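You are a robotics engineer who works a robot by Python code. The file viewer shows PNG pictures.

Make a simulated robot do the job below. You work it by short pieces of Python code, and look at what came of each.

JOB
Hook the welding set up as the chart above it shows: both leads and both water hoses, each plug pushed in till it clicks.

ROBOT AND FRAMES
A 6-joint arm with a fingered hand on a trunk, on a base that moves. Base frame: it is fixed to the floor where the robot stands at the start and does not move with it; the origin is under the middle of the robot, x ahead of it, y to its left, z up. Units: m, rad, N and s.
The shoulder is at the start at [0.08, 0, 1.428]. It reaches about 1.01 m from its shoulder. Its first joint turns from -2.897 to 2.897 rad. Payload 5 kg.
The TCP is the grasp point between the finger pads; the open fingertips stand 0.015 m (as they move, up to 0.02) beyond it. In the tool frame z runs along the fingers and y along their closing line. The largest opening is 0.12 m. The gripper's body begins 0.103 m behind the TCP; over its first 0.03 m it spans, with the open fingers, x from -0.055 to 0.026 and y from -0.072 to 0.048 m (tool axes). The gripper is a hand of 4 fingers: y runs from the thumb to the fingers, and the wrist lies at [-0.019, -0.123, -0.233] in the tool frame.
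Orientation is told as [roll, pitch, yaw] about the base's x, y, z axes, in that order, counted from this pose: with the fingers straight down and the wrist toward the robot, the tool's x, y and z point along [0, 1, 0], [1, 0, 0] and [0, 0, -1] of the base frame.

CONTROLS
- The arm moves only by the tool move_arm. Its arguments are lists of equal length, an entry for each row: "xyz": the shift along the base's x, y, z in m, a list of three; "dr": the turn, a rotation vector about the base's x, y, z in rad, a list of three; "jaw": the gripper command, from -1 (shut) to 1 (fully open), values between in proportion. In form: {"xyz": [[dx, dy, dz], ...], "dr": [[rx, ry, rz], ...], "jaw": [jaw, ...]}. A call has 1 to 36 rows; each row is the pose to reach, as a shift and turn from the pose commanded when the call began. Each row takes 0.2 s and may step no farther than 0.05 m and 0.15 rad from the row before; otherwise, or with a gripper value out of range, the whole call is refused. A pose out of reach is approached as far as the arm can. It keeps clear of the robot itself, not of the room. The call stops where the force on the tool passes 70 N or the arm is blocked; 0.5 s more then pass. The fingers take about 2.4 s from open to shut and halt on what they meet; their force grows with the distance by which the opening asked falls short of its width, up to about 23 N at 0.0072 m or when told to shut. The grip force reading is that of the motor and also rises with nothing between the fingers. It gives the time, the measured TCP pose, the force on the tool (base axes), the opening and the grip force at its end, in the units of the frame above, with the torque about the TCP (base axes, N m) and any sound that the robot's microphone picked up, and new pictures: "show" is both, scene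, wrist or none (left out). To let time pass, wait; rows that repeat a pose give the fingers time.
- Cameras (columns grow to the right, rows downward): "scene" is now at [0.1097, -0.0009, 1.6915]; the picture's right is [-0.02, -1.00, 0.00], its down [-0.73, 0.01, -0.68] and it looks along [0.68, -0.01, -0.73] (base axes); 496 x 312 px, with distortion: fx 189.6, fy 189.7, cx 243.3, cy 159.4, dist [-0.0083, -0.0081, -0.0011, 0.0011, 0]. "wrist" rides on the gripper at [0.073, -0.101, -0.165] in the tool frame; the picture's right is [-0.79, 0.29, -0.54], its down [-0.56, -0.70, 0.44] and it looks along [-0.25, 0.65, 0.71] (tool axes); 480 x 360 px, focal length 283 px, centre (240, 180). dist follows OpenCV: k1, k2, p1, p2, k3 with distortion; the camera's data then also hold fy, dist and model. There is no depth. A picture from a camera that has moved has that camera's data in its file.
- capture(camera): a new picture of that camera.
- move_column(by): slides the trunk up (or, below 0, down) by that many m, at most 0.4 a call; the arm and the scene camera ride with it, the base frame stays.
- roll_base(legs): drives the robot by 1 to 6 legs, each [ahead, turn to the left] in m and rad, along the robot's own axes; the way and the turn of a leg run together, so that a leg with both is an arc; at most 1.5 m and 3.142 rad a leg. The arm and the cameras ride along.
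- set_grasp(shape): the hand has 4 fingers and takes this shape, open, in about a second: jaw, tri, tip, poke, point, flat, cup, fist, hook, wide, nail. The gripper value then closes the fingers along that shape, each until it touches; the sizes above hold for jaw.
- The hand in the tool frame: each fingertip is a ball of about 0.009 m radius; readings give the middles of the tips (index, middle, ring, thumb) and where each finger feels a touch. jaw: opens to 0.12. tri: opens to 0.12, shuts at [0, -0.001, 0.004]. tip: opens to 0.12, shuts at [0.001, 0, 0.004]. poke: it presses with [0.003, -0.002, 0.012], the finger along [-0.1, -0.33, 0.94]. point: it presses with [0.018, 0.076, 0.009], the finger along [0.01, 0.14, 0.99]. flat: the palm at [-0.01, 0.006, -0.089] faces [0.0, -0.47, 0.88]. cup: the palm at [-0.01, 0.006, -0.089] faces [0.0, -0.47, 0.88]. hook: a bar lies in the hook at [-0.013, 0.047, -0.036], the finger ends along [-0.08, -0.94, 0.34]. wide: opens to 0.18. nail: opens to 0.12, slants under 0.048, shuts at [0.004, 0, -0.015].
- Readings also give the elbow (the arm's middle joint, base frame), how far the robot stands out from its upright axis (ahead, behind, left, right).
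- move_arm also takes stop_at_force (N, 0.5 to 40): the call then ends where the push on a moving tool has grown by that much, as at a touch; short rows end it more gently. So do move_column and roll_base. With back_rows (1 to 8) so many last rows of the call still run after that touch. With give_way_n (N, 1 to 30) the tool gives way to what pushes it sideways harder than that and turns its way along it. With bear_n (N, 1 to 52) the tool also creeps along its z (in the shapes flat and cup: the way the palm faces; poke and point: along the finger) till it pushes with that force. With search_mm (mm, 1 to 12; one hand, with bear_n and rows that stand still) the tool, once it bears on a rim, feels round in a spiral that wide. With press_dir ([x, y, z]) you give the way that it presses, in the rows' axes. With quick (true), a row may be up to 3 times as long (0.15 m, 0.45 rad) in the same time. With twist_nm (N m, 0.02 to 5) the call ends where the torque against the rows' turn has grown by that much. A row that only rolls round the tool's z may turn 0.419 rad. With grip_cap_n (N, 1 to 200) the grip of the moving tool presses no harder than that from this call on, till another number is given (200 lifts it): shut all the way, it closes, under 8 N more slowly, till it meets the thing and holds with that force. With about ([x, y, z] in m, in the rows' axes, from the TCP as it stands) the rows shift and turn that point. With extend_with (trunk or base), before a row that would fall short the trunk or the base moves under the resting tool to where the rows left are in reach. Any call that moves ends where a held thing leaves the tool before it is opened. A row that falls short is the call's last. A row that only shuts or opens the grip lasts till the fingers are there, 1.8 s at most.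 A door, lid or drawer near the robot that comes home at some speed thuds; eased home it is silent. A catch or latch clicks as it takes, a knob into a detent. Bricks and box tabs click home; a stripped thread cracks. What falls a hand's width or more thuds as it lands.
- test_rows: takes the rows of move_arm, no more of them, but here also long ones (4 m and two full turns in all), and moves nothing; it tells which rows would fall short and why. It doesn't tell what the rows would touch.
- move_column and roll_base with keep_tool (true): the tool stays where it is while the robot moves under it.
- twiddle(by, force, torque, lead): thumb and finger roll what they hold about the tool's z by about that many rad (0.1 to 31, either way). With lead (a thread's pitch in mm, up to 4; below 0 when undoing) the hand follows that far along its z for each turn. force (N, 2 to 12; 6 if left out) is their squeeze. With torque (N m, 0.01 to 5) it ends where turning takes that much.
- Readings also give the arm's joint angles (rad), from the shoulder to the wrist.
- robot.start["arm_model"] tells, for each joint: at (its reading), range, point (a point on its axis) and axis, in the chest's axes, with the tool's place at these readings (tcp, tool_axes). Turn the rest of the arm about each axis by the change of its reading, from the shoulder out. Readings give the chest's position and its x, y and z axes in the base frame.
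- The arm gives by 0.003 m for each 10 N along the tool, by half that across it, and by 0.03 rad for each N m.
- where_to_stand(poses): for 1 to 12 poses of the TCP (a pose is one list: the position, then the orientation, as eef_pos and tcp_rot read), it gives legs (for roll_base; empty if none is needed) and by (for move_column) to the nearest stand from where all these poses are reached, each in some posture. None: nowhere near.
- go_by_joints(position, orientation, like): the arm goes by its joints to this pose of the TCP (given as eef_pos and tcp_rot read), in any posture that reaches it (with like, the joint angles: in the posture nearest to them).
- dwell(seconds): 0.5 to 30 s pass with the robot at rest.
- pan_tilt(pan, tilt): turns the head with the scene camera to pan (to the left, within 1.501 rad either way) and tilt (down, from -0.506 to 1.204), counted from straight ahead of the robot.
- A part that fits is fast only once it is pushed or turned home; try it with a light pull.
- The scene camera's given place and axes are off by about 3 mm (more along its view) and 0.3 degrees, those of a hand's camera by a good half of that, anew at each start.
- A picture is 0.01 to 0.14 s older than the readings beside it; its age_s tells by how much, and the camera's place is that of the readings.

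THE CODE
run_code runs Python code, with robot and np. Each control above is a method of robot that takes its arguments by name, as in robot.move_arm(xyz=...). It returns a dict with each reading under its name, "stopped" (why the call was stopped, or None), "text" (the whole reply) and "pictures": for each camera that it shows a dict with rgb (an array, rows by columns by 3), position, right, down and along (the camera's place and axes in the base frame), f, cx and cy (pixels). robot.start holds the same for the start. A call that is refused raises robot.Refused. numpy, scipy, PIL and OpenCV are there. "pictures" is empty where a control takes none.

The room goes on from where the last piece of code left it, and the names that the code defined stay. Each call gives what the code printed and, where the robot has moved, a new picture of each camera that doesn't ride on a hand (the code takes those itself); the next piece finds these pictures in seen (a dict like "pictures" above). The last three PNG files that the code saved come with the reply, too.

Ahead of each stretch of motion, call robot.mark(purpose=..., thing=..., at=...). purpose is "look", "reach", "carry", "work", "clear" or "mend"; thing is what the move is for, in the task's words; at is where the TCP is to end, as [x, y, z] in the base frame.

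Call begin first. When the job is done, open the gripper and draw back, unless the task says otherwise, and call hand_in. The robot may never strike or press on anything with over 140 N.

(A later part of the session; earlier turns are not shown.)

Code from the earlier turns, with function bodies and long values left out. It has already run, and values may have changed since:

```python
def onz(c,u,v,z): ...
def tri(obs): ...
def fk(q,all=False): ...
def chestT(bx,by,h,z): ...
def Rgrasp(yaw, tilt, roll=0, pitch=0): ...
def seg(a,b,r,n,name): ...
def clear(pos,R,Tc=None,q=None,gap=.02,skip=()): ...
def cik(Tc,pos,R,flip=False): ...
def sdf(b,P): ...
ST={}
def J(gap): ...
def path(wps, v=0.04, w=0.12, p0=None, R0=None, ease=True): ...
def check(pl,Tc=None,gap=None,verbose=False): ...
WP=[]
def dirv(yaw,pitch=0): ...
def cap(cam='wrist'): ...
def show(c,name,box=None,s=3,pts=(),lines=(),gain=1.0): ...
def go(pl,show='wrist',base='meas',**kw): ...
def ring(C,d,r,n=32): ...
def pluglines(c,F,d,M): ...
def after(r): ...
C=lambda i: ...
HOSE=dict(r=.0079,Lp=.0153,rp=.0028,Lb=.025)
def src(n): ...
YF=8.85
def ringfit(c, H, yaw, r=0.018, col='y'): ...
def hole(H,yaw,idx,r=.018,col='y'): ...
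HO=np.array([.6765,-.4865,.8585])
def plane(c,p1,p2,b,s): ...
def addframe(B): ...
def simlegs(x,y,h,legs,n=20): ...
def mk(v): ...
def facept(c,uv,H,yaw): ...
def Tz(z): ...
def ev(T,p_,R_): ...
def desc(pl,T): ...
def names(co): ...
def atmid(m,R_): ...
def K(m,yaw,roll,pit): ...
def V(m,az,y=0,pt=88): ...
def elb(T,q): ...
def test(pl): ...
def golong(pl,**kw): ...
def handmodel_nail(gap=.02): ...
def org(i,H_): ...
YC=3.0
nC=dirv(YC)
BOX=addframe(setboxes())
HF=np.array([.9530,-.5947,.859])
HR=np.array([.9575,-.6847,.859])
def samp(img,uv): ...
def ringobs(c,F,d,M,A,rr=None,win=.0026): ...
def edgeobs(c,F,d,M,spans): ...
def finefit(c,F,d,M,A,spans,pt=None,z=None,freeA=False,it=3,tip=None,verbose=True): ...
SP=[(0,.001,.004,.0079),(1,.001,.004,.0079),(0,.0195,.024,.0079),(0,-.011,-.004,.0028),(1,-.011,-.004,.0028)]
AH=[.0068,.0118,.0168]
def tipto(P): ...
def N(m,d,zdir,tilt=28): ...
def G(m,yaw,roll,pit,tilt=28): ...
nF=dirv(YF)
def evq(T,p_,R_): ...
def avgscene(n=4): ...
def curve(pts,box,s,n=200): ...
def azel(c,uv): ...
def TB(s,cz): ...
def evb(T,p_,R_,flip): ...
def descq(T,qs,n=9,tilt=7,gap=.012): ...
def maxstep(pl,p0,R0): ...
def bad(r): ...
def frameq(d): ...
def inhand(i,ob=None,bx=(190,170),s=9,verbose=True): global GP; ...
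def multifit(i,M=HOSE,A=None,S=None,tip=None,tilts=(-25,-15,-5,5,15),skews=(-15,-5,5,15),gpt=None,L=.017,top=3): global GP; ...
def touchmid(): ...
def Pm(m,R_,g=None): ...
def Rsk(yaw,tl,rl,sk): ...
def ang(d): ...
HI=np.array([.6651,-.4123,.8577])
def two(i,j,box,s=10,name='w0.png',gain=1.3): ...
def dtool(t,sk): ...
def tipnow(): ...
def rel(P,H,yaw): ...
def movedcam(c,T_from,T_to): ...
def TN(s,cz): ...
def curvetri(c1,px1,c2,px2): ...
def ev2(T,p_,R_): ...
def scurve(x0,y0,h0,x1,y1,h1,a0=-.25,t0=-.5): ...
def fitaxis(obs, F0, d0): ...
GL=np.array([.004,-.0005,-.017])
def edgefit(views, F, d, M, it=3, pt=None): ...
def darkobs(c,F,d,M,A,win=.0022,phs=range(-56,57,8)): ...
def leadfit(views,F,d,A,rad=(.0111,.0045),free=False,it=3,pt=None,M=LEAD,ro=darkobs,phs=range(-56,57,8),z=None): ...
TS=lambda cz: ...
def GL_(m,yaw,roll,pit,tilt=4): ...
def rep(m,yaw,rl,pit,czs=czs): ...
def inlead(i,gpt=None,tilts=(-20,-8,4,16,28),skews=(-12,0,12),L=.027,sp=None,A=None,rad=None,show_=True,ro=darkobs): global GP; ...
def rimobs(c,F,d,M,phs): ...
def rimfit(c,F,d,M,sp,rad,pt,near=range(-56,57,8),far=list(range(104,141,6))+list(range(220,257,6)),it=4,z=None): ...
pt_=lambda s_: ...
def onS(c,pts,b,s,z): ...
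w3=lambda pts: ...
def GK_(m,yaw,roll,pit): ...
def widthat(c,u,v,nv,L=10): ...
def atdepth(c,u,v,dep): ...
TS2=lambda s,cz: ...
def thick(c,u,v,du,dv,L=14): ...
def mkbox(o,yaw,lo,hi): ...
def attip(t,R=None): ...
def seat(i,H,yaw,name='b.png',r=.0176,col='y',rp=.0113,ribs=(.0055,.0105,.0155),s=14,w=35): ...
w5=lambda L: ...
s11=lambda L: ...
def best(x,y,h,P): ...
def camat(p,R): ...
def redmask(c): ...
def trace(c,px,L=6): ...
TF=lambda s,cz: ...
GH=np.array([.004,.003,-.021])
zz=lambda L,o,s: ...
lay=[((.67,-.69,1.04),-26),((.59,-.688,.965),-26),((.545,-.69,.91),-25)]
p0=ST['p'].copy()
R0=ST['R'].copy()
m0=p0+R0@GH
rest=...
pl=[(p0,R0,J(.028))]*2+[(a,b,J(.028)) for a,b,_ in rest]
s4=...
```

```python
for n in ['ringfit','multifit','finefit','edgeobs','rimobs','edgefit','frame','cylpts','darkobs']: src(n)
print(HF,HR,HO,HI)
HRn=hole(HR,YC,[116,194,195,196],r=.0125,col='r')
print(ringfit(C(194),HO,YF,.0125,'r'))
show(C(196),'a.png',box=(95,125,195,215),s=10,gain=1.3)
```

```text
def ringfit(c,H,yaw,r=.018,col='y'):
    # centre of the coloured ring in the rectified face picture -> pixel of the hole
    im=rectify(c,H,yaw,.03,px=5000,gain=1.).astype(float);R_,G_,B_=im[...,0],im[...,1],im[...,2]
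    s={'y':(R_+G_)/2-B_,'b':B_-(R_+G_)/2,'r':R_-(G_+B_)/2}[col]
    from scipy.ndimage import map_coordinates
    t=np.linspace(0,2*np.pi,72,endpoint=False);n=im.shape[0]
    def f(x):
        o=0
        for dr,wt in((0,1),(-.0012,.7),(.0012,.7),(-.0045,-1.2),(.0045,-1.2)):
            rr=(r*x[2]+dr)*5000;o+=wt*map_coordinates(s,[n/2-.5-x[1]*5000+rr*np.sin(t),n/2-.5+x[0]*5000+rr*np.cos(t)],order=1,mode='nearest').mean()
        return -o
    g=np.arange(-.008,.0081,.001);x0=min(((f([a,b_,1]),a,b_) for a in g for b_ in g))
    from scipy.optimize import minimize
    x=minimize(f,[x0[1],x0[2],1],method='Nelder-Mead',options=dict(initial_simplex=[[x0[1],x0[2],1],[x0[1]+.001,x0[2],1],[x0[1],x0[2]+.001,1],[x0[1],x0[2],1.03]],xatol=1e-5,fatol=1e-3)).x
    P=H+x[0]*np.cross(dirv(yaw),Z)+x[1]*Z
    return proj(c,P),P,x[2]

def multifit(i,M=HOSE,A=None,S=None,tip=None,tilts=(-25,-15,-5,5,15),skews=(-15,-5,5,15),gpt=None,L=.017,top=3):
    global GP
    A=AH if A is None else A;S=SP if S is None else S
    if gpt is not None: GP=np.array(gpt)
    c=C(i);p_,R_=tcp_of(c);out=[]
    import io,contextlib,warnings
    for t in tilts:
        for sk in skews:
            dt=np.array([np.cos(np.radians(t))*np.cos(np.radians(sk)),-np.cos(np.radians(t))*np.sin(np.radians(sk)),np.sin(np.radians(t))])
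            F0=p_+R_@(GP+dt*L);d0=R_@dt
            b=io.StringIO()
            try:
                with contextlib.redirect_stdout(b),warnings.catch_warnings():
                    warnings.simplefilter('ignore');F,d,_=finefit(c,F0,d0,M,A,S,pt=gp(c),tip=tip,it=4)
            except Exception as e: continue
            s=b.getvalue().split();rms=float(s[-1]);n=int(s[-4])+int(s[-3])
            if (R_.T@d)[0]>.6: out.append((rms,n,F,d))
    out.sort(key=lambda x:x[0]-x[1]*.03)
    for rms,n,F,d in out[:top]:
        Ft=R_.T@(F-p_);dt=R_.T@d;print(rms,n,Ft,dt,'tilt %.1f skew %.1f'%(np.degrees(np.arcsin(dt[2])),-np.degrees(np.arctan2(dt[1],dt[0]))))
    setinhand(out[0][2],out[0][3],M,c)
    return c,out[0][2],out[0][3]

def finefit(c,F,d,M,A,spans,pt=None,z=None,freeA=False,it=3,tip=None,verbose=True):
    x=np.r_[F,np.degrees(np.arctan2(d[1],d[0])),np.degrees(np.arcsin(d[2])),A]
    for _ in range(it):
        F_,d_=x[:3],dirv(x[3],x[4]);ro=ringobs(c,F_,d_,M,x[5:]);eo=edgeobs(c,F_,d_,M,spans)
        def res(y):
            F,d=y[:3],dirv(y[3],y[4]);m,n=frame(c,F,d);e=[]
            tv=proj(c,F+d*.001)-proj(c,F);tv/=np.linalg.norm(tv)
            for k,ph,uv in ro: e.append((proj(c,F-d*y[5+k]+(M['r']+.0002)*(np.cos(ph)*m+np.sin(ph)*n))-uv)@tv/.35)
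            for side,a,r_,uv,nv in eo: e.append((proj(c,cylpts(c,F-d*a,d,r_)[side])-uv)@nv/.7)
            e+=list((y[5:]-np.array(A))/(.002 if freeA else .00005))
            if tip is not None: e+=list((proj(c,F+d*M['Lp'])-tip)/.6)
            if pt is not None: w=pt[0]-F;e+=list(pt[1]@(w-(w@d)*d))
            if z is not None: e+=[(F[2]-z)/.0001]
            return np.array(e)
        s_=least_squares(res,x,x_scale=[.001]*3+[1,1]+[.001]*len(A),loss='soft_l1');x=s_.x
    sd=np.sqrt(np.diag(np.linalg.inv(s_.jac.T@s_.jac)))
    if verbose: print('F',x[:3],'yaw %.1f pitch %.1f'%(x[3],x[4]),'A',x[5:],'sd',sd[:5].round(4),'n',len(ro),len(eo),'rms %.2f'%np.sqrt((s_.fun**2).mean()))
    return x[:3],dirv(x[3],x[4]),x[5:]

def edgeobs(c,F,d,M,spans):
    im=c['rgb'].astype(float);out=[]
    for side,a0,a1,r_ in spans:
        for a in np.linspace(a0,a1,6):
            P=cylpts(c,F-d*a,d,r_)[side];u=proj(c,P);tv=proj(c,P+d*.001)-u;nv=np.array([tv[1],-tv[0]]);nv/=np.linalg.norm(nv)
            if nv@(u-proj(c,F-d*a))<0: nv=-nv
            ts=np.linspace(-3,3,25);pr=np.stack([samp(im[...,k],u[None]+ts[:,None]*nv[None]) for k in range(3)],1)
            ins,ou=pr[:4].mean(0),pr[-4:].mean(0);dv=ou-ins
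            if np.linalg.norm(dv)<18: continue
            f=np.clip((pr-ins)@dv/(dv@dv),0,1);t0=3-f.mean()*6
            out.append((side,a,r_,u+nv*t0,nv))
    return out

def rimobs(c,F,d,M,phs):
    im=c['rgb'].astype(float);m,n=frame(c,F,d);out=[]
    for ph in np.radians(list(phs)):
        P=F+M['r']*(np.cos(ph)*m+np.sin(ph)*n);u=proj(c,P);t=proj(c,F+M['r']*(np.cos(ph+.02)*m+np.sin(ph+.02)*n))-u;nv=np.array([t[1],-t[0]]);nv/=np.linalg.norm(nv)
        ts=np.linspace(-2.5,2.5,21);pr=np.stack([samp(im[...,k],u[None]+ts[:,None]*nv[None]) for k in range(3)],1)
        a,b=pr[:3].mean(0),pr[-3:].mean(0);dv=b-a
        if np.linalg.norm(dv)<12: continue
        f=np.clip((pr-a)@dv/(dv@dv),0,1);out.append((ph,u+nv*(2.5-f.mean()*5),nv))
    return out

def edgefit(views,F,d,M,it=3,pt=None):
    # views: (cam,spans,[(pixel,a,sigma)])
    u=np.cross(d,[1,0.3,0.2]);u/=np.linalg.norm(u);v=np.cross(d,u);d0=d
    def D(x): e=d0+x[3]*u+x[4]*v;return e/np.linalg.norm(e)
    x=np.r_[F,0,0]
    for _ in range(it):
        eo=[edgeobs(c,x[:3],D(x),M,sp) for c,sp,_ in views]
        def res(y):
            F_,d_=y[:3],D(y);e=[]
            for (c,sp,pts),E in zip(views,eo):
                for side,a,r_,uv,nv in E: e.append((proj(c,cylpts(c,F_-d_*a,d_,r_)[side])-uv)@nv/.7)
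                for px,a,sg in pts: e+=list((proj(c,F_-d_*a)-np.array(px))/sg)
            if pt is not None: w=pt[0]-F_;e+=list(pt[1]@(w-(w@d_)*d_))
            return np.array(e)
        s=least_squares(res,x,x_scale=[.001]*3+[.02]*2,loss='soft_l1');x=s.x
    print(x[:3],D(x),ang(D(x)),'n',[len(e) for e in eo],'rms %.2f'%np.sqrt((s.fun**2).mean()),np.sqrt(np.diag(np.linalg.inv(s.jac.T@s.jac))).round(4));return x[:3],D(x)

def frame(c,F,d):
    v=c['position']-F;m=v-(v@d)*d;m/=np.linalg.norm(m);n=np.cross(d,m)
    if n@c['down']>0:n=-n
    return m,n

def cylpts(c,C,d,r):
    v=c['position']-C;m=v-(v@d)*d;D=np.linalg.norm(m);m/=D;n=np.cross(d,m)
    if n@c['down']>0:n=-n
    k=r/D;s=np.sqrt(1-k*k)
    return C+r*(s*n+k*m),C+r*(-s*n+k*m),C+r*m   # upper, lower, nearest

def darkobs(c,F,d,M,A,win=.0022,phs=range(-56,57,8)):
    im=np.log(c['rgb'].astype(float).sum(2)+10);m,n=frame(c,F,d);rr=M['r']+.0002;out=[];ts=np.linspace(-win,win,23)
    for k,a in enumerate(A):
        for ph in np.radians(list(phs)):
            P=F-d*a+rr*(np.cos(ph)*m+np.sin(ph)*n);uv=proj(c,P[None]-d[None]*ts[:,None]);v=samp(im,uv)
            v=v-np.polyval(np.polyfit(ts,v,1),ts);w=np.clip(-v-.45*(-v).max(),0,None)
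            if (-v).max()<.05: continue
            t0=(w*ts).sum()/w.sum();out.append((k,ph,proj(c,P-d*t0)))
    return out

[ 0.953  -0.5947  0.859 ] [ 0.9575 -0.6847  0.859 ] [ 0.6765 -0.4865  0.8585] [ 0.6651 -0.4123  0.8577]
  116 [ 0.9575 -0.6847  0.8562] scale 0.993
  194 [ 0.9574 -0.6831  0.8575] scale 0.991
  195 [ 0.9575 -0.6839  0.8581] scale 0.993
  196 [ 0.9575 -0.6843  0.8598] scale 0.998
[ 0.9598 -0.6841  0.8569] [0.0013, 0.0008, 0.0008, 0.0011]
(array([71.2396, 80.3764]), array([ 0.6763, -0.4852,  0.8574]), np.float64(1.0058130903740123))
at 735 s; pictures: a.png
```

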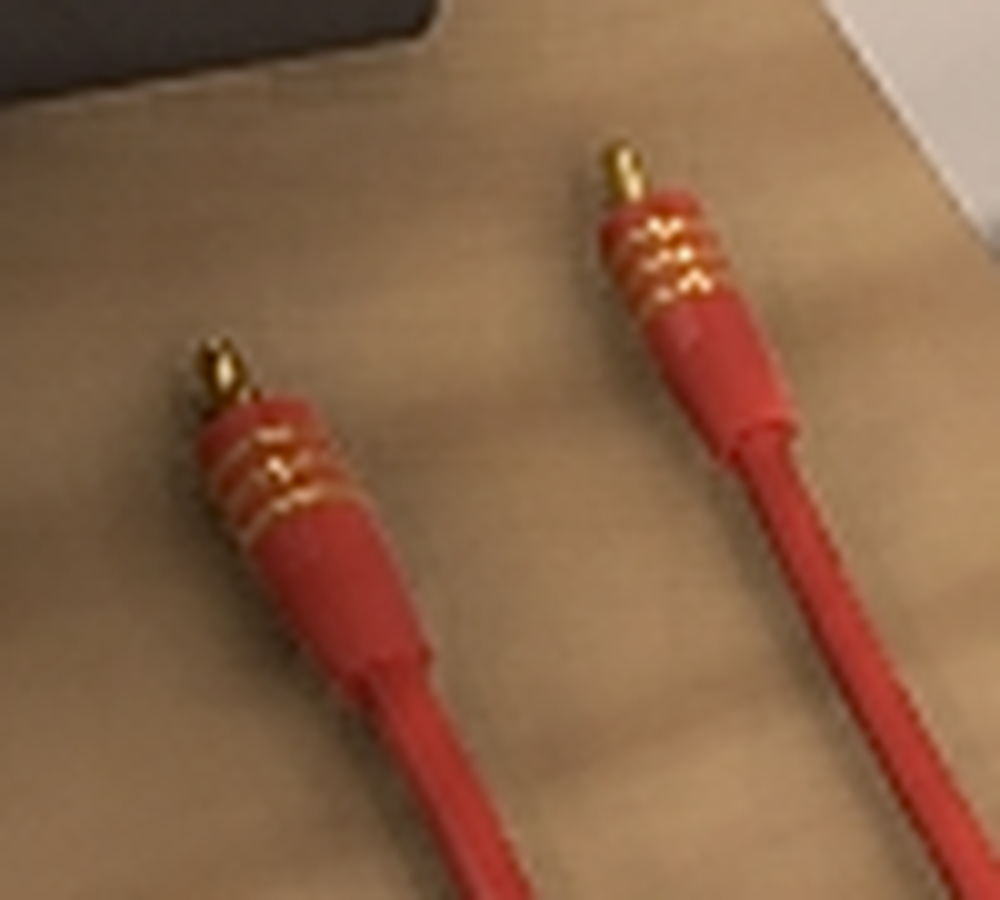

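```python
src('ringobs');print(AH,SP)
c=C(196);z10=lambda L:zz(L,(95,125),10)
print(tri([(c,*z10([(215,348)])[0]),(s4,*zz([(305,265)],(180,160),7)[0])]),tri([(c,*z10([(215,348)])[0]),(C(195),556/2,178/2)]))
spH=[(0,.001,.023,.0079),(1,.001,.023,.0079)]
res={}
for nm,t,rr in (('L',(215,345),(393,678)),('R',(620,146),(757,445))):
    t,rr=z10([t,rr]);T_=onz(c,*t,.808);R_=onz(c,*rr,.808);d_=(T_-R_)/np.linalg.norm(T_-R_);print(nm,T_,R_,np.linalg.norm(T_-R_),ang(d_))
    res[nm]=(R_+d_*.041,d_)
show(c,'a.png',box=(95,125,195,215),s=10,gain=1.3,lines=pluglines(c,*res['L'],HOSE)+pluglines(c,*res['R'],HOSE))
```

```text
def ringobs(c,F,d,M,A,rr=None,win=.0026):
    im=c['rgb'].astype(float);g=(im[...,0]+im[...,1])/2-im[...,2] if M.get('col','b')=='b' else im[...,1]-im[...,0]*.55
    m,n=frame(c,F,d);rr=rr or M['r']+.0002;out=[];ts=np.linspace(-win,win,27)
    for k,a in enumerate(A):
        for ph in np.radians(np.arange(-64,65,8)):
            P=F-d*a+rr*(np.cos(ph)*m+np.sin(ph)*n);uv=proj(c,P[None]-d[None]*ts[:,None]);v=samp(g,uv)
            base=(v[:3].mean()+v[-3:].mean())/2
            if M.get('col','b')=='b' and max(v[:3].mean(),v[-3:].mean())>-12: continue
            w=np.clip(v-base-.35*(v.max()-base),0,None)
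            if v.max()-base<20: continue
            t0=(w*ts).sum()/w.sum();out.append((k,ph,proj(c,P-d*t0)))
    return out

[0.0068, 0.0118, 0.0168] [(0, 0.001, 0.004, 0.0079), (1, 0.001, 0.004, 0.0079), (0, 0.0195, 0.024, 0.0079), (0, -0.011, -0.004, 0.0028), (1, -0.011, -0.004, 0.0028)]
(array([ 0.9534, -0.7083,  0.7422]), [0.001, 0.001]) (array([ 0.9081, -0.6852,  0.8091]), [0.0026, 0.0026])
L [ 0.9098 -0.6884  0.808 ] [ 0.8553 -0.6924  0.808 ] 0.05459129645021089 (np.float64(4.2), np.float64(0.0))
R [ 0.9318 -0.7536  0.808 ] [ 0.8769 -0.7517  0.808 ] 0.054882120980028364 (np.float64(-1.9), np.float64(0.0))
at 735 s; pictures: a.png
```

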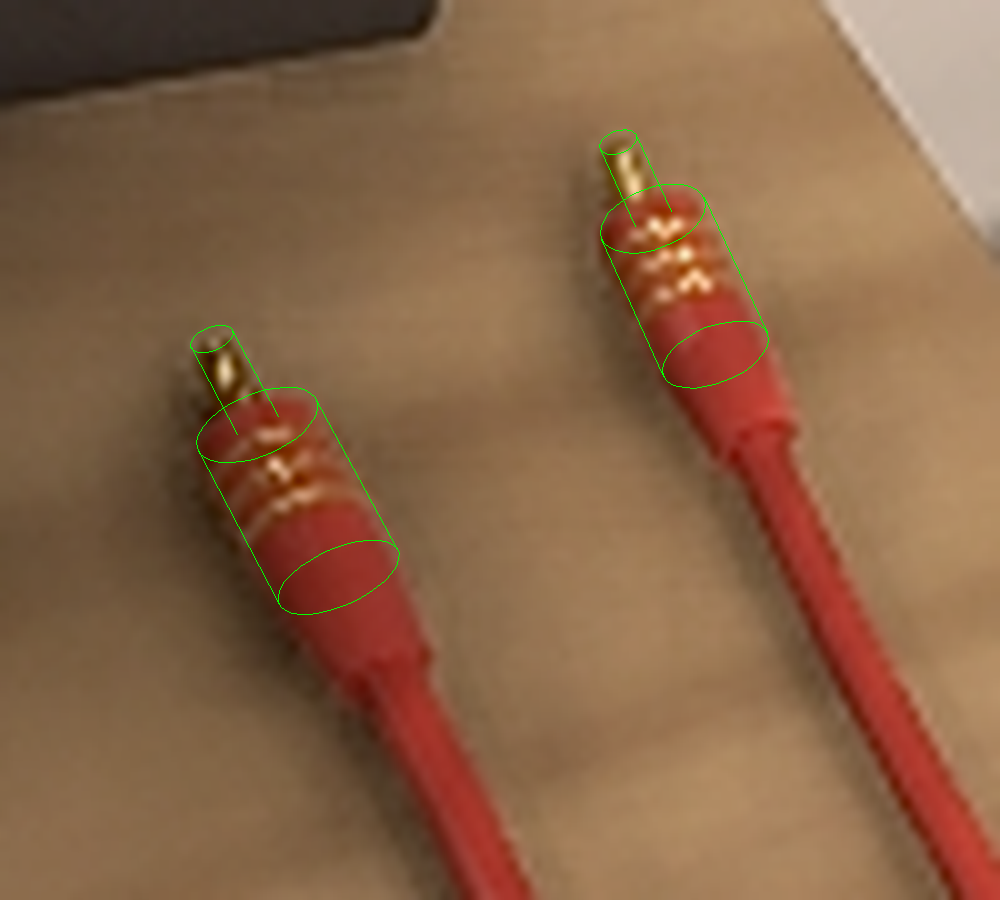

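```python
HOSR=dict(HOSE,col='r');FL_,dL=res['L'];yL=4.
BOX['flow']=mkbox(HF,YC,[-.041,-.008,.85],[0,.008,.867])
mL=FL_-dL*.019;mL[2]=.8125
PL=GL_(mL,yL,0,0,13);print(ev2(ST['Tc'],*PL),clear(*PL,gap=.028))
for rl in (10,20,30):
    P=Pm(HR-nC*.024,Rgrasp(YC,13,rl),GL);print(rl,ev2(ST['Tc'],*P),clear(*P,gap=.016))
pl=path([(*GL_((.83,-.695,.915),14,1,0,13),J(.028)),(*GL_(mL+[0,0,.033],yL,0,0,13),J(.028))],v=.035);check(pl,gap=.028)
if test(pl+[(*PL,J(.028))]):
    robot.mark(purpose='reach',thing='left plug of the red hose',at=list(map(float,PL[0])))
    r=go(pl,show='none');c=cap('wrist');c=C(len(WP)-1);show(c,'w.png',s=2.5,gain=1.3,lines=pluglines(c,FL_,dL,HOSE))
```

```text
0.5954671325284115 [(0.012, 'wrist', 'feed'), (0.016, 'knuck', 'table')]
10 0.4912255722076044 [(0.011, 'knuck', 'cool'), (0.028, 'thumb', 'flow')]
20 0.44460433383736114 [(0.011, 'knuck', 'cool'), (0.034, 'thumb', 'flow')]
30 0.3135164473688978 [(0.011, 'knuck', 'cool'), (0.041, 'knuck', 'table')]
rows 8 joint margin 0.59 at 0 clear (-0.016, 'fore', 'feed') at 7 max dq 0.19 end q [-1.11  0.4   0.    1.05 -0.62 -1.12  1.53]
every row is in reach
{'stopped': 'stopped in row 8: the arm was blocked (forearm on something outside); the commanded pose is now the measured one', 'time': 736.6, 'eef_pos': [0.8695, -0.692, 0.846], 'force': [-0.5, 0.5, -0.2], 'torque': [-0.04, 0.0, 0.01], 'finger_gap': 0.0286, 'grasp_force': 0.0, "joints allow a turn about the tool's z of": [0.873, -2.443], 'the forearm leant on something, up to 30 N': '', 'stops so far': 1, 'stopped in row 8': 'the arm was blocked (forearm on something outside); the commanded pose is now the measured one'}
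tips [0.0044, 0.024, -0.015] [0.0031, -0.025, -0.0165] q [-1.101, 0.365, 0.0, 1.159, -0.585, -1.154, 1.449]
err [-0.0077 -0.0007  0.018 ] [ 0.1912 -0.2199  1.7176]
WP 197
at 737 s; pictures: scene, w.png
```

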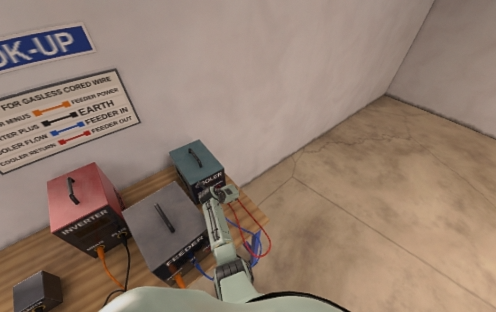

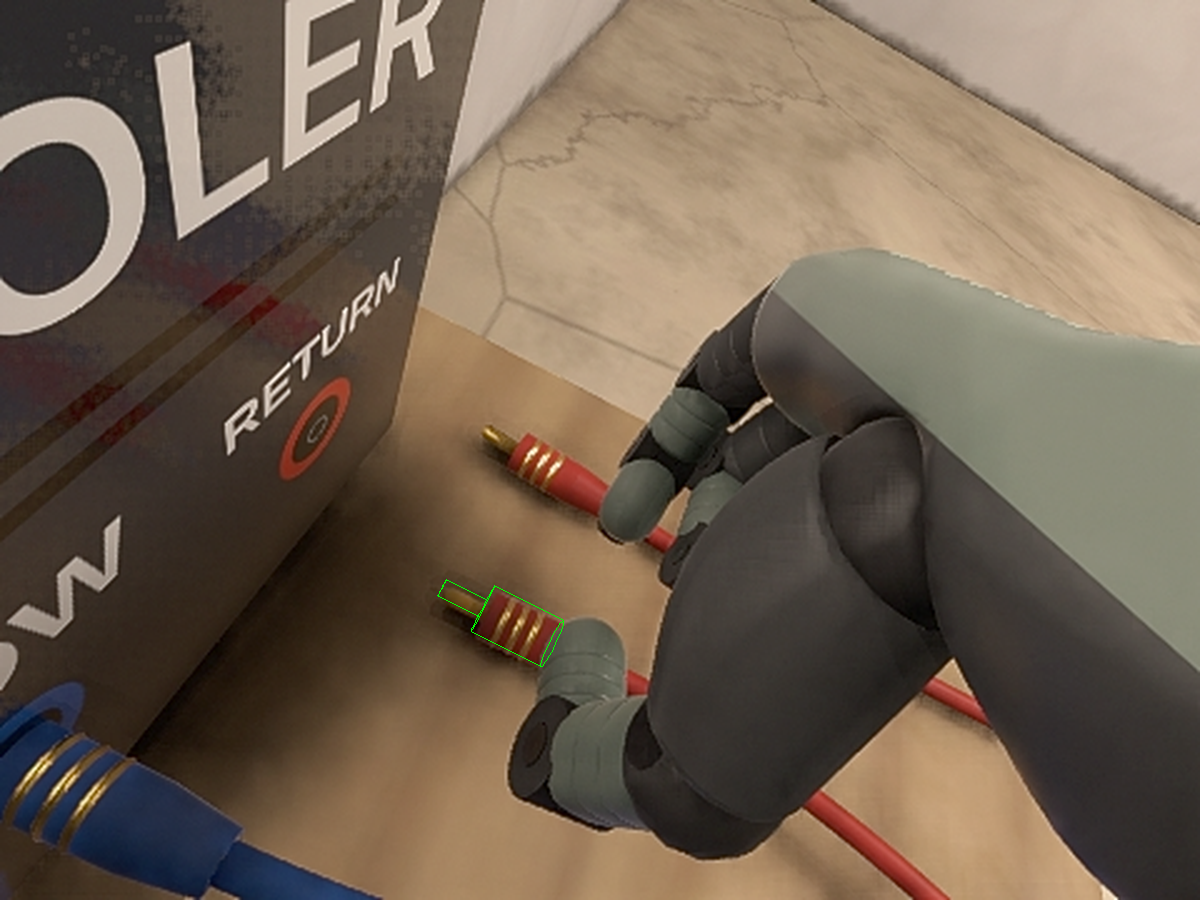

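```python
s5=avgscene(4)
d_=np.abs(s5['rgb'].astype(float)-s4['rgb'].astype(float)).mean(2)
show(s5,'a.png',box=(110,160,260,300),s=6,gain=1.2,lines=[[BOX['feed']['o']+BOX['feed']['R']@np.array(p) for p in [(0,0,1.038),(0,-.2455,1.038),(.3,-.2455,1.038),(.3,0,1.038),(0,0,1.038),(0,0,.8),(0,-.2455,.8)]]])
show(s4,'b.png',box=(110,160,260,300),s=6,gain=1.2,lines=[[BOX['feed']['o']+BOX['feed']['R']@np.array(p) for p in [(0,0,1.038),(0,-.2455,1.038),(.3,-.2455,1.038),(.3,0,1.038),(0,0,1.038),(0,0,.8),(0,-.2455,.8)]]])
def armclear(T,p,R,gap=.028):
    q=cik(T,p,R)
    if q is None: return -9
    _,Jn=fk(q,True);Jn=[(T@np.r_[j,1])[:3] for j in Jn];A=seg(Jn[1],Jn[3],.06,12,'upper')+seg(Jn[3],Jn[5],.06,16,'fore');P=np.array([a[0] for a in A])
    return min(float((sdf(b,P)-.06).min()) for b in BOX.values())
print('now',armclear(ST['Tc'],ST['p'],ST['R']))
bx_,by_,h_=ST['r']['robot x, y, heading'];hd=np.array([np.cos(h_),np.sin(h_)])
FR_,dR=res['R'];mR=FR_-dR*.019;mR[2]=.8125
for s in (0,.1,.2,.3):
  for cz in (1.49,1.53,1.56):
    T=TF(s,cz);o=[]
    for P in (GL_(mL,4,0,0,13),GL_(mL,4,5,0,13),GL_(mL,-6,5,0,13),Pm(HR-nC*.024,Rgrasp(YC,13,20),GL),GL_(mR,-2,0,0,13)):
        o.append('%.2f/%.3f'%(ev2(T,*P),armclear(T,*P)))
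    print(s,cz,T[:2,3].round(2),o)
```

```text
now -0.0061049191621295115
0 1.49 [ 0.27 -0.38] ['0.60/-0.030', '0.62/-0.014', '0.52/-0.016', '0.45/0.064', '0.20/0.024']
0 1.53 [ 0.27 -0.38] ['0.33/-0.017', '0.36/-0.001', '0.21/-0.003', '0.13/0.085', '-9.00/-9.000']
0 1.56 [ 0.27 -0.38] ['-9.00/-9.000', '-9.00/-9.000', '-9.00/-9.000', '-9.00/-9.000', '-9.00/-9.000']
0.1 1.49 [ 0.29 -0.47] ['0.78/-0.017', '0.82/-0.002', '0.73/-0.007', '0.72/0.061', '0.58/0.027']
0.1 1.53 [ 0.29 -0.47] ['0.58/-0.010', '0.63/0.006', '0.52/0.002', '0.58/0.079', '0.30/0.041']
0.1 1.56 [ 0.29 -0.47] ['0.37/-0.006', '0.43/0.012', '0.29/0.006', '0.40/0.088', '-9.00/-9.000']
0.2 1.49 [ 0.31 -0.57] ['0.60/0.003', '0.65/0.019', '0.60/0.011', '0.62/0.079', '0.72/0.049']
0.2 1.53 [ 0.31 -0.57] ['0.61/0.003', '0.66/0.020', '0.63/0.011', '0.74/0.088', '0.51/0.054']
0.2 1.56 [ 0.31 -0.57] ['0.49/0.003', '0.56/0.020', '0.44/0.011', '0.61/0.088', '0.27/0.057']
0.3 1.49 [ 0.34 -0.67] ['0.29/0.003', '0.36/0.021', '0.31/0.012', '0.54/0.088', '0.48/0.061']
0.3 1.53 [ 0.34 -0.67] ['0.27/0.003', '0.34/0.021', '0.29/0.012', '0.56/0.088', '0.47/0.061']
0.3 1.56 [ 0.34 -0.67] ['0.24/0.003', '0.32/0.021', '0.27/0.012', '0.56/0.088', '0.35/0.061']
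at 737 s; pictures: a.png, b.png
```

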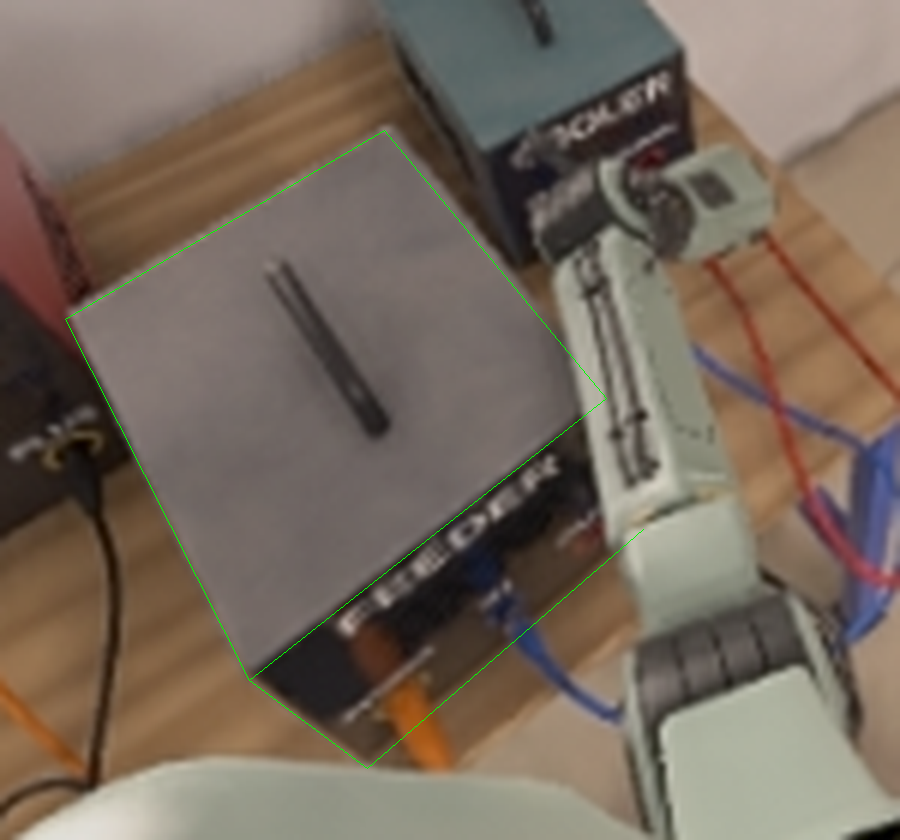

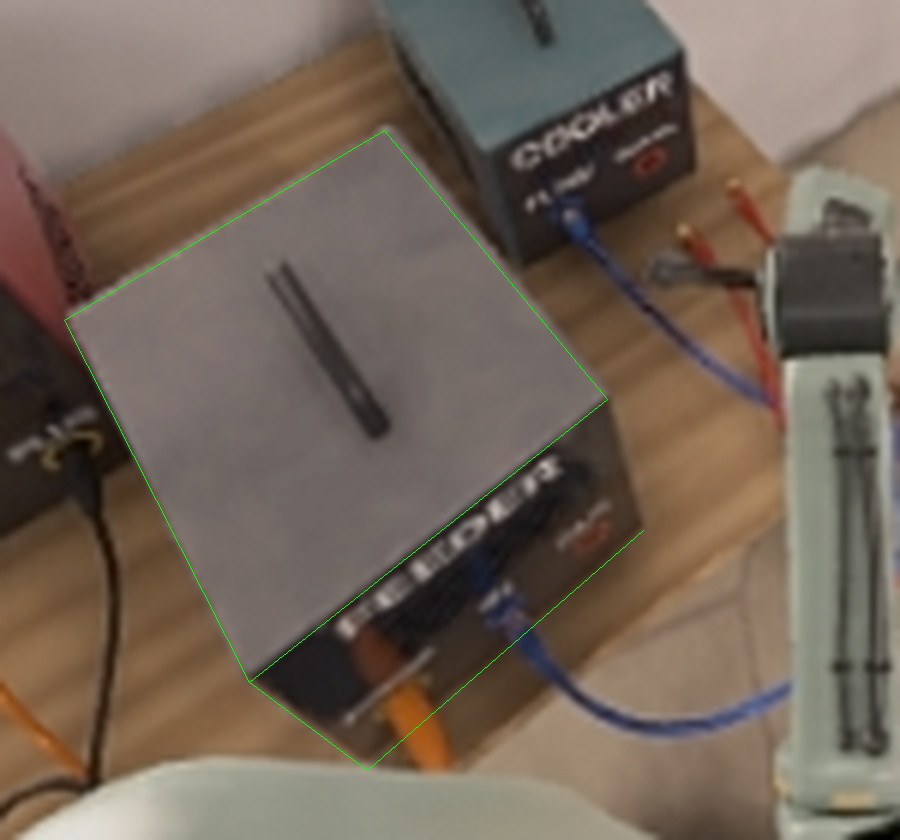

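```python
def safe(pl,Tc=None,gap=.028,amin=.004,hmin=.002,emin=.02,skip=()):
    Tc=ST['Tc'] if Tc is None else Tc
    a=[armclear(Tc,p,R) for p,R,_ in pl];h=[clear(p,R,gap=gap,skip=skip)[0] for p,R,_ in pl];e=[ev2(Tc,p,R) for p,R,_ in pl]
    print('rows',len(pl),'arm %.3f@%d'%(min(a),np.argmin(a)),'hand',min(h),'ev %.2f@%d'%(min(e),np.argmin(e)))
    return min(a)>=amin and min(h)[0]>=hmin and min(e)>=emin and test(pl)
Ps=(GL_(mL,4,4,0,13),Pm(HR-nC*.024,Rgrasp(YC,13,20),GL),GL_(mR,-2,0,0,13),Pm(HO-nF*.024,Rgrasp(YF,12,65),GL),Pm(HO-nF*.08,Rgrasp(YF,12,65),GL))
for a in (.17,.21,.25):
  for t in (0,-.25,-.5):
    x,y,h=simlegs(bx_,by_,h_,[(a,t)])[-1]
    for cz in (1.49,1.55):
        T=chestT(x,y,h,cz);print(a,t,cz,np.round([x,y,h],2),['%.2f/%.3f'%(ev2(T,*P),armclear(T,*P)) for P in Ps])
```

```text
0.17 0 1.49 [ 0.31 -0.54 -1.34] ['0.72/0.010', '0.64/0.073', '0.70/0.042', '0.34/0.074', '0.14/0.118']
0.17 0 1.55 [ 0.31 -0.54 -1.34] ['0.59/0.014', '0.62/0.088', '0.31/0.053', '0.37/0.074', '0.18/0.118']
0.17 -0.25 1.49 [ 0.28 -0.55 -1.59] ['0.32/0.012', '0.53/0.083', '0.45/0.047', '0.48/0.074', '0.47/0.118']
0.17 -0.25 1.55 [ 0.28 -0.55 -1.59] ['0.29/0.015', '0.31/0.088', '-9.00/-9.000', '0.50/0.074', '0.47/0.118']
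0.17 -0.5 1.49 [ 0.26 -0.55 -1.84] ['-0.29/0.013', '-0.18/0.088', '-9.00/-9.000', '0.44/0.074', '0.47/0.118']
0.17 -0.5 1.55 [ 0.26 -0.55 -1.84] ['-9.00/-9.000', '-9.00/-9.000', '-9.00/-9.000', '0.42/0.074', '0.54/0.118']
0.21 0 1.49 [ 0.31 -0.58 -1.34] ['0.61/0.017', '0.61/0.082', '0.70/0.051', '0.41/0.074', '0.31/0.118']
0.21 0 1.55 [ 0.31 -0.58 -1.34] ['0.62/0.017', '0.67/0.088', '0.38/0.057', '0.42/0.074', '0.33/0.118']
0.21 -0.25 1.49 [ 0.29 -0.59 -1.59] ['0.18/0.017', '0.37/0.088', '0.29/0.055', '0.52/0.074', '0.55/0.118']
0.21 -0.25 1.55 [ 0.29 -0.59 -1.59] ['0.11/0.017', '0.35/0.088', '-9.00/-9.000', '0.51/0.074', '0.57/0.118']
0.21 -0.5 1.49 [ 0.26 -0.59 -1.84] ['-0.48/0.016', '-0.37/0.088', '-9.00/-9.000', '0.19/0.074', '0.23/0.118']
0.21 -0.5 1.55 [ 0.26 -0.59 -1.84] ['-9.00/-9.000', '-9.00/-9.000', '-9.00/-9.000', '0.19/0.074', '0.23/0.118']
0.25 0 1.49 [ 0.32 -0.62 -1.34] ['0.49/0.017', '0.57/0.088', '0.65/0.060', '0.50/0.074', '0.53/0.118']
0.25 0 1.55 [ 0.32 -0.62 -1.34] ['0.49/0.017', '0.71/0.088', '0.42/0.061', '0.50/0.074', '0.53/0.118']
0.25 -0.25 1.49 [ 0.29 -0.63 -1.59] ['0.03/0.017', '0.21/0.088', '0.13/0.061', '0.51/0.074', '0.46/0.118']
0.25 -0.25 1.55 [ 0.29 -0.63 -1.59] ['-0.08/0.017', '0.18/0.088', '-9.00/-9.000', '0.51/0.074', '0.46/0.118']
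0.25 -0.5 1.49 [ 0.26 -0.62 -1.84] ['-0.69/0.017', '-0.56/0.088', '-9.00/-9.000', '-0.13/0.074', '-0.14/0.118']
0.25 -0.5 1.55 [ 0.26 -0.62 -1.84] ['-9.00/-9.000', '-9.00/-9.000', '-9.00/-9.000', '-0.13/0.074', '-0.14/0.118']
at 737 s; pictures: none, as the robot has not moved
```

```python
m0=ST['p']+ST['R']@GL
P=GL_(m0+[0,0,.012],4,8,0,13);print(armclear(ST['Tc'],*P))
robot.mark(purpose='mend',thing='forearm off the feeder; left plug of the red hose',at=list(map(float,P[0])))
r=go(path([(*P,J(.028))],v=.02,w=.05,ease=False),show='none')
if not r['stopped']:
    r=robot.roll_base(legs=[[.2,-.12]],keep_tool=True);after(r);print(r['robot x, y, heading']);bx_,by_,h_=r['robot x, y, heading']
    c=cap('wrist');c=C(len(WP)-1);show(c,'w.png',s=2.5,gain=1.3,lines=pluglines(c,FL_,dL,HOSE))
```

```text
0.021237212110285647
{'stopped': None, 'time': 737.8, 'eef_pos': [0.8706, -0.6897, 0.8564], 'force': [0.0, 0.7, 0.2], 'torque': [0.03, 0.01, -0.02], 'finger_gap': 0.0286, 'grasp_force': 0.0, "joints allow a turn about the tool's z of": [0.873, -2.269], 'the forearm leant on something, up to 11 N': '', 'stops so far': 1}
tips [0.0044, 0.024, -0.015] [0.0031, -0.025, -0.0165] q [-1.056, 0.394, 0.0, 1.194, -0.429, -1.246, 1.368]
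err [ 0.0014 -0.0001 -0.0017] [0.1198 0.23   0.2595]

{'stopped': None, 'time': 742.3, 'eef_pos': [0.8694, -0.6885, 0.8553], 'force': [1.2, -0.3, 0.8], 'torque': [0.01, -0.02, -0.03], 'finger_gap': 0.0286, 'grasp_force': 0.1, 'stops so far': 1}
tips [0.0044, 0.024, -0.015] [0.0031, -0.025, -0.0165] q [-1.56, 0.271, 0.0, 1.375, -0.517, -1.473, 1.695]
[0.2994, -0.5724, -1.462]
WP 198
at 742 s; pictures: scene, w.png
```

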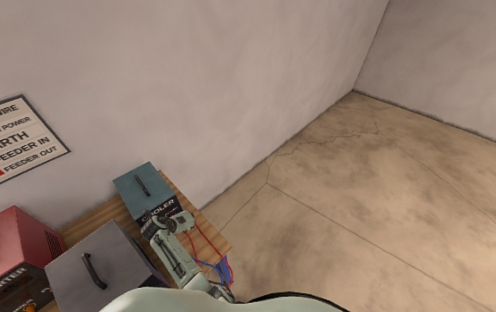

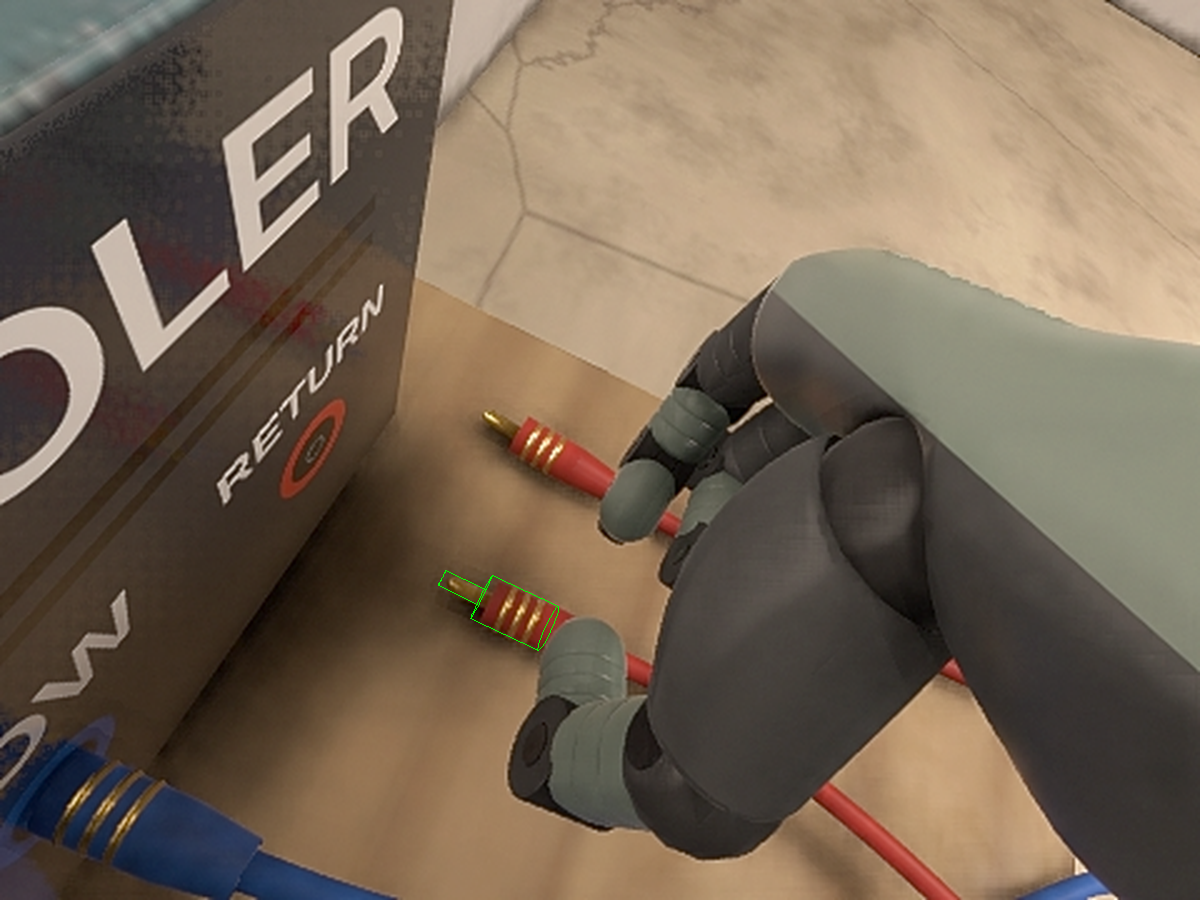

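```python
c=C(198);spT=[(0,.001,.004,.0079),(1,.001,.004,.0079),(0,.0195,.024,.0079),(1,.0195,.023,.0079),(0,-.011,-.004,.0028),(1,-.011,-.004,.0028)]
F1,d1,A1=finefit(c,FL_-dL*.002,dL,HOSR,AH,spT,z=.808)
F2,d2,A2=finefit(C(197),F1,d1,HOSR,AH,spT,z=.808)
FR1,dR1,_=finefit(c,FR_-dR*.002,dR,HOSR,AH,spT,z=.808)
show(c,'a.png',box=(160,150,260,280),s=8,gain=1.3,lines=pluglines(c,F1,d1,HOSE)+pluglines(c,FR1,dR1,HOSE))
show(c,'b.png',box=(0,275,110,360),s=9,gain=1.6,lines=[ring(HF,nC,.0125),ring(HF,nC,.0079)]+[ring(HF-nC*a,nC,.0081) for a in AH])
HRn=hole(HR,YC,[194,195,196,197,198],r=.0125,col='r')
```

```text
F [ 0.8942 -0.6897  0.808 ] yaw 2.9 pitch -5.3 A [0.0068 0.0118 0.0168] sd [0.0003 0.0001 0.0001 0.8111 2.1385] n 46 36 rms 0.70
F [ 0.8954 -0.6884  0.808 ] yaw 2.7 pitch -4.3 A [0.0068 0.0118 0.0168] sd [0.0002 0.0001 0.0001 0.8475 1.9058] n 45 30 rms 0.69
F [ 0.9158 -0.7528  0.808 ] yaw -2.7 pitch -2.1 A [0.0068 0.0118 0.0168] sd [0.0003 0.0002 0.0001 1.315  2.0528] n 47 36 rms 0.74
  194 [ 0.9574 -0.6831  0.8575] scale 0.991
  195 [ 0.9575 -0.6839  0.8581] scale 0.993
  196 [ 0.9575 -0.6843  0.8598] scale 0.998
  197 [ 0.9575 -0.6851  0.8581] scale 1.005
  198 [ 0.9577 -0.6878  0.8527] scale 1.025
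[ 0.9568 -0.6842  0.8586] [0.0015, 0.0006, 0.0013, 0.0006, 0.0015]
at 742 s; pictures: a.png, b.png
```

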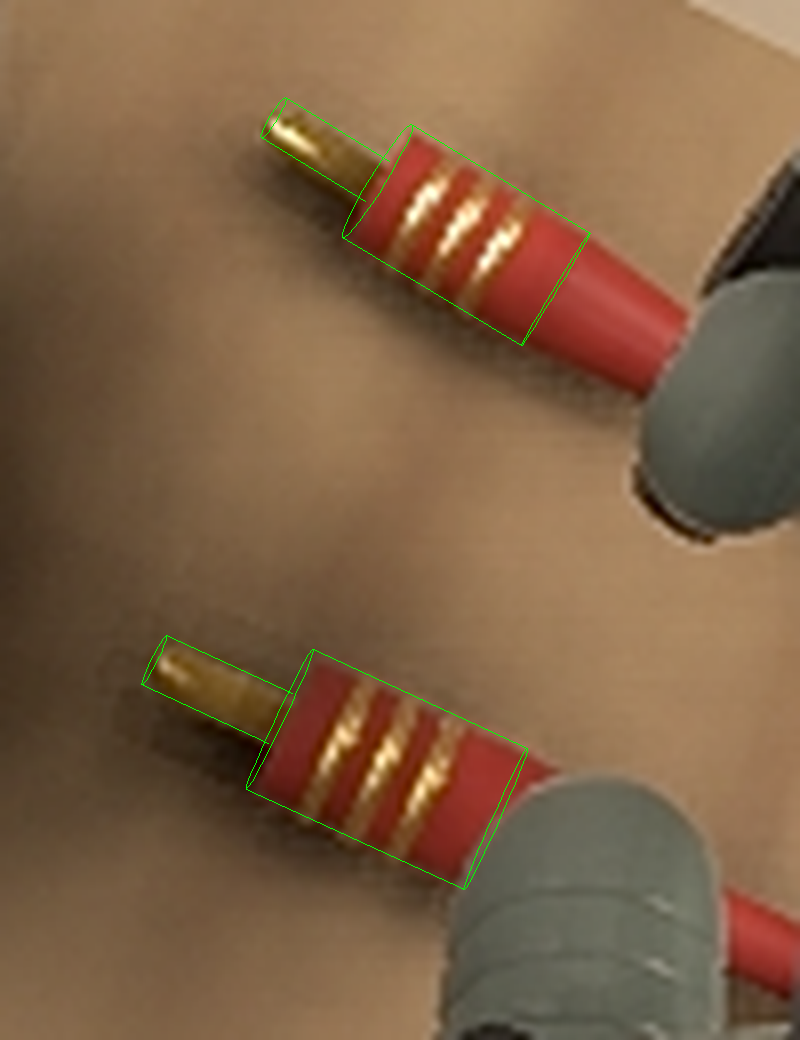

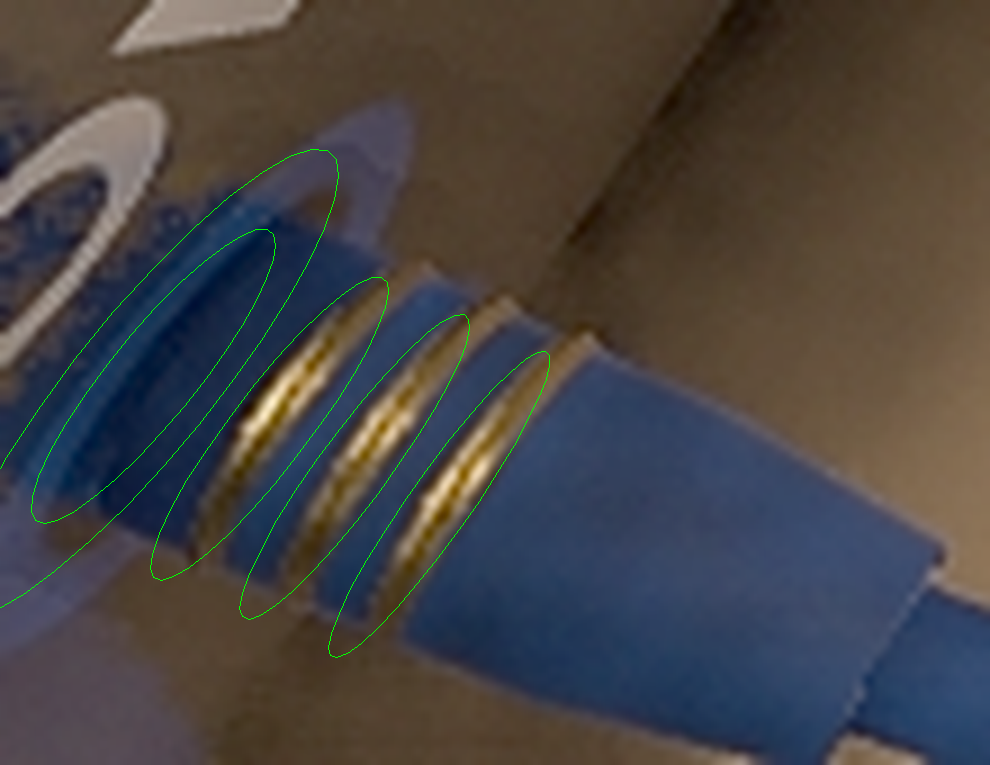

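```python
mL=np.array([.8945,-.6893,.808])-dirv(3)*.0185;mL[2]=.8125
PL=GL_(mL,3,3.5,0,12)
pl=path([(*GL_(mL+[0,0,.02],3,4.5,0,12),J(.028)),(*PL,J(.028))],v=.016,w=.05,ease=False)
if safe(pl):
    robot.mark(purpose='reach',thing='left plug of the red hose',at=list(map(float,PL[0])))
    r=go(pl,show='none',stop_at_force=4);print('pinch',ST['p']+ST['R']@GL,mL,r.get('touch'))
    c=cap('wrist');c=C(len(WP)-1);show(c,'w.png',box=(160,150,310,290),s=6,gain=1.4)
```

```text
rows 4 arm 0.013@3 hand (0.013, 'knuck', 'table') ev 0.46@3
every row is in reach
{'stopped': None, 'time': 745.2, 'eef_pos': [0.8757, -0.6905, 0.7947], 'force': [-0.1, -0.4, -0.5], 'torque': [0.03, -0.01, 0.0], 'finger_gap': 0.0286, 'grasp_force': 0.0, "joints allow a turn about the tool's z of": [0.873, -3.316], 'stops so far': 1}
tips [0.0044, 0.024, -0.015] [0.0031, -0.025, -0.0165] q [-1.593, 0.328, 0.0, 1.091, -0.62, -1.318, 1.857]
err [ 0.0001 -0.0008 -0.0003] [ 0.0694 -0.3147  0.1773]
pinch [ 0.876  -0.6911  0.8122] [ 0.876  -0.6903  0.8125] None
WP 199
at 745 s; pictures: scene, w.png
```

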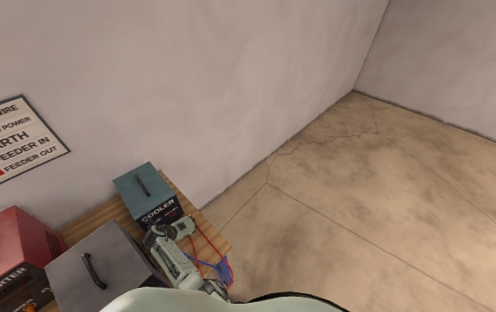

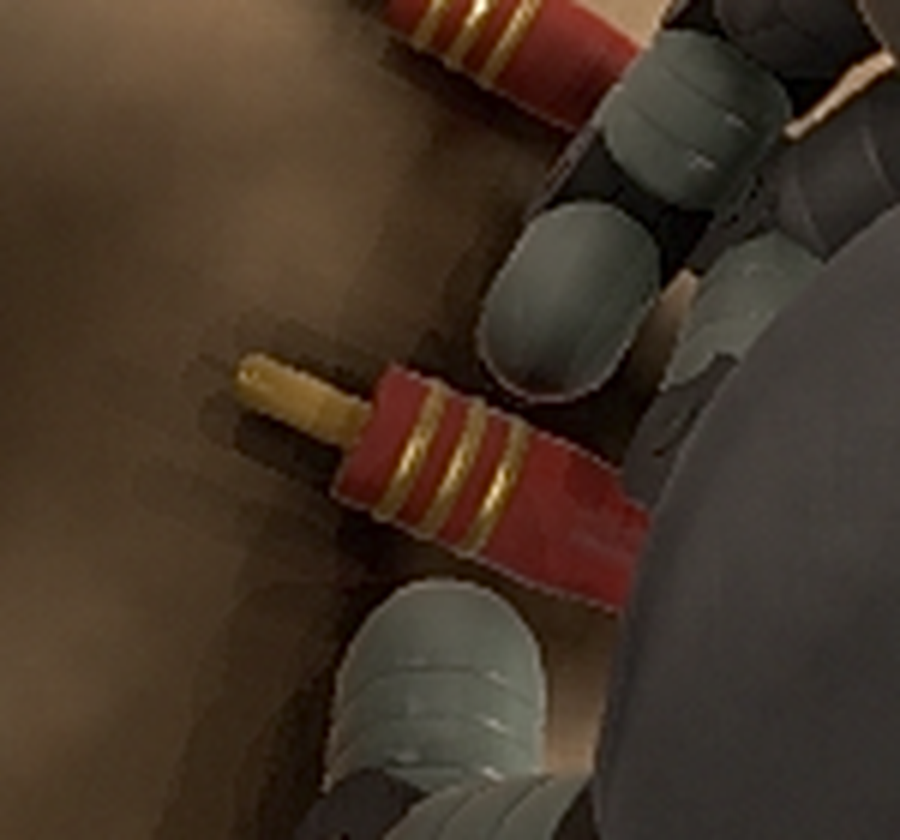

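```python
r=robot.move_arm(xyz=[[0,0,0]]*3,dr=[[0,0,0]]*3,jaw=[J(.028)]*3,bear_n=2,press_dir=[0,0,-1]);after(r);print('pinch',ST['p']+ST['R']@GL)
r=robot.move_arm(xyz=[[0,0,0]]*2,dr=[[0,0,0]]*2,jaw=[-1,-1],bear_n=2,press_dir=[0,0,-1],grip_cap_n=200);after(r);ST['jaw']=-1
c=cap('wrist');i=len(WP)-1
try:
    c,F,d=multifit(i,M=HOSR,gpt=touchmid());print(F,ang(d));show(c,'w.png',box=(160,150,310,290),s=6,gain=1.4,lines=pluglines(c,F,d,HOSE))
except Exception as e: print(e);show(C(i),'w.png',box=(160,150,310,290),s=6,gain=1.4)
```

```text
{'stopped': None, 'time': 746.0, 'eef_pos': [0.8764, -0.6907, 0.7954], 'force': [-0.6, 0.3, 1.6], 'mean force': [-0.48, -0.42, 1.27], 'torque': [-0.03, 0.01, 0.03], 'finger_gap': 0.029, 'grasp_force': 0.0, 'touch': [[0.0017, 0.0237, -0.0071], None, None, None], "joints allow a turn about the tool's z of": [0.873, -3.142], 'stops so far': 1}
tips [0.0044, 0.024, -0.015] [0.0031, -0.025, -0.0165] q [-1.595, 0.328, 0.0, 1.087, -0.621, -1.316, 1.859]
pinch [ 0.8767 -0.6913  0.8129]

{'stopped': None, 'time': 747.5, 'eef_pos': [0.8753, -0.6904, 0.7932], 'force': [-0.4, -0.3, -0.5], 'mean force': [-0.23, -0.05, 0.54], 'torque': [0.01, -0.01, -0.02], 'finger_gap': 0.0111, 'grasp_force': 22.5, 'touch': [[0.006, 0.0063, -0.015], None, None, [0.0036, -0.0099, -0.016]], "joints allow a turn about the tool's z of": [0.873, -3.142], 'stops so far': 1}
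tips [0.0067, 0.0119, -0.0157] [0.0034, -0.0169, -0.0179] q [-1.595, 0.33, 0.0, 1.084, -0.621, -1.314, 1.861]
WP 200
0.52 61 [ 0.0236 -0.0057 -0.0102] [ 0.9588 -0.1277  0.2538] tilt 14.7 skew 7.6
0.57 50 [ 0.0191 -0.0055 -0.0121] [ 0.96   -0.1352  0.2453] tilt 14.2 skew 8.0
0.58 50 [ 0.0194 -0.0057 -0.0123] [ 0.9628 -0.1444  0.2285] tilt 13.2 skew 8.5
in hand F [ 0.0236 -0.0057 -0.0102] d [ 0.9588 -0.1277  0.2538] tilt 14.8 skew 7.3
[ 0.8949 -0.6844  0.8071] (np.float64(10.7), np.float64(-2.1))
at 748 s; pictures: scene, w.png
```

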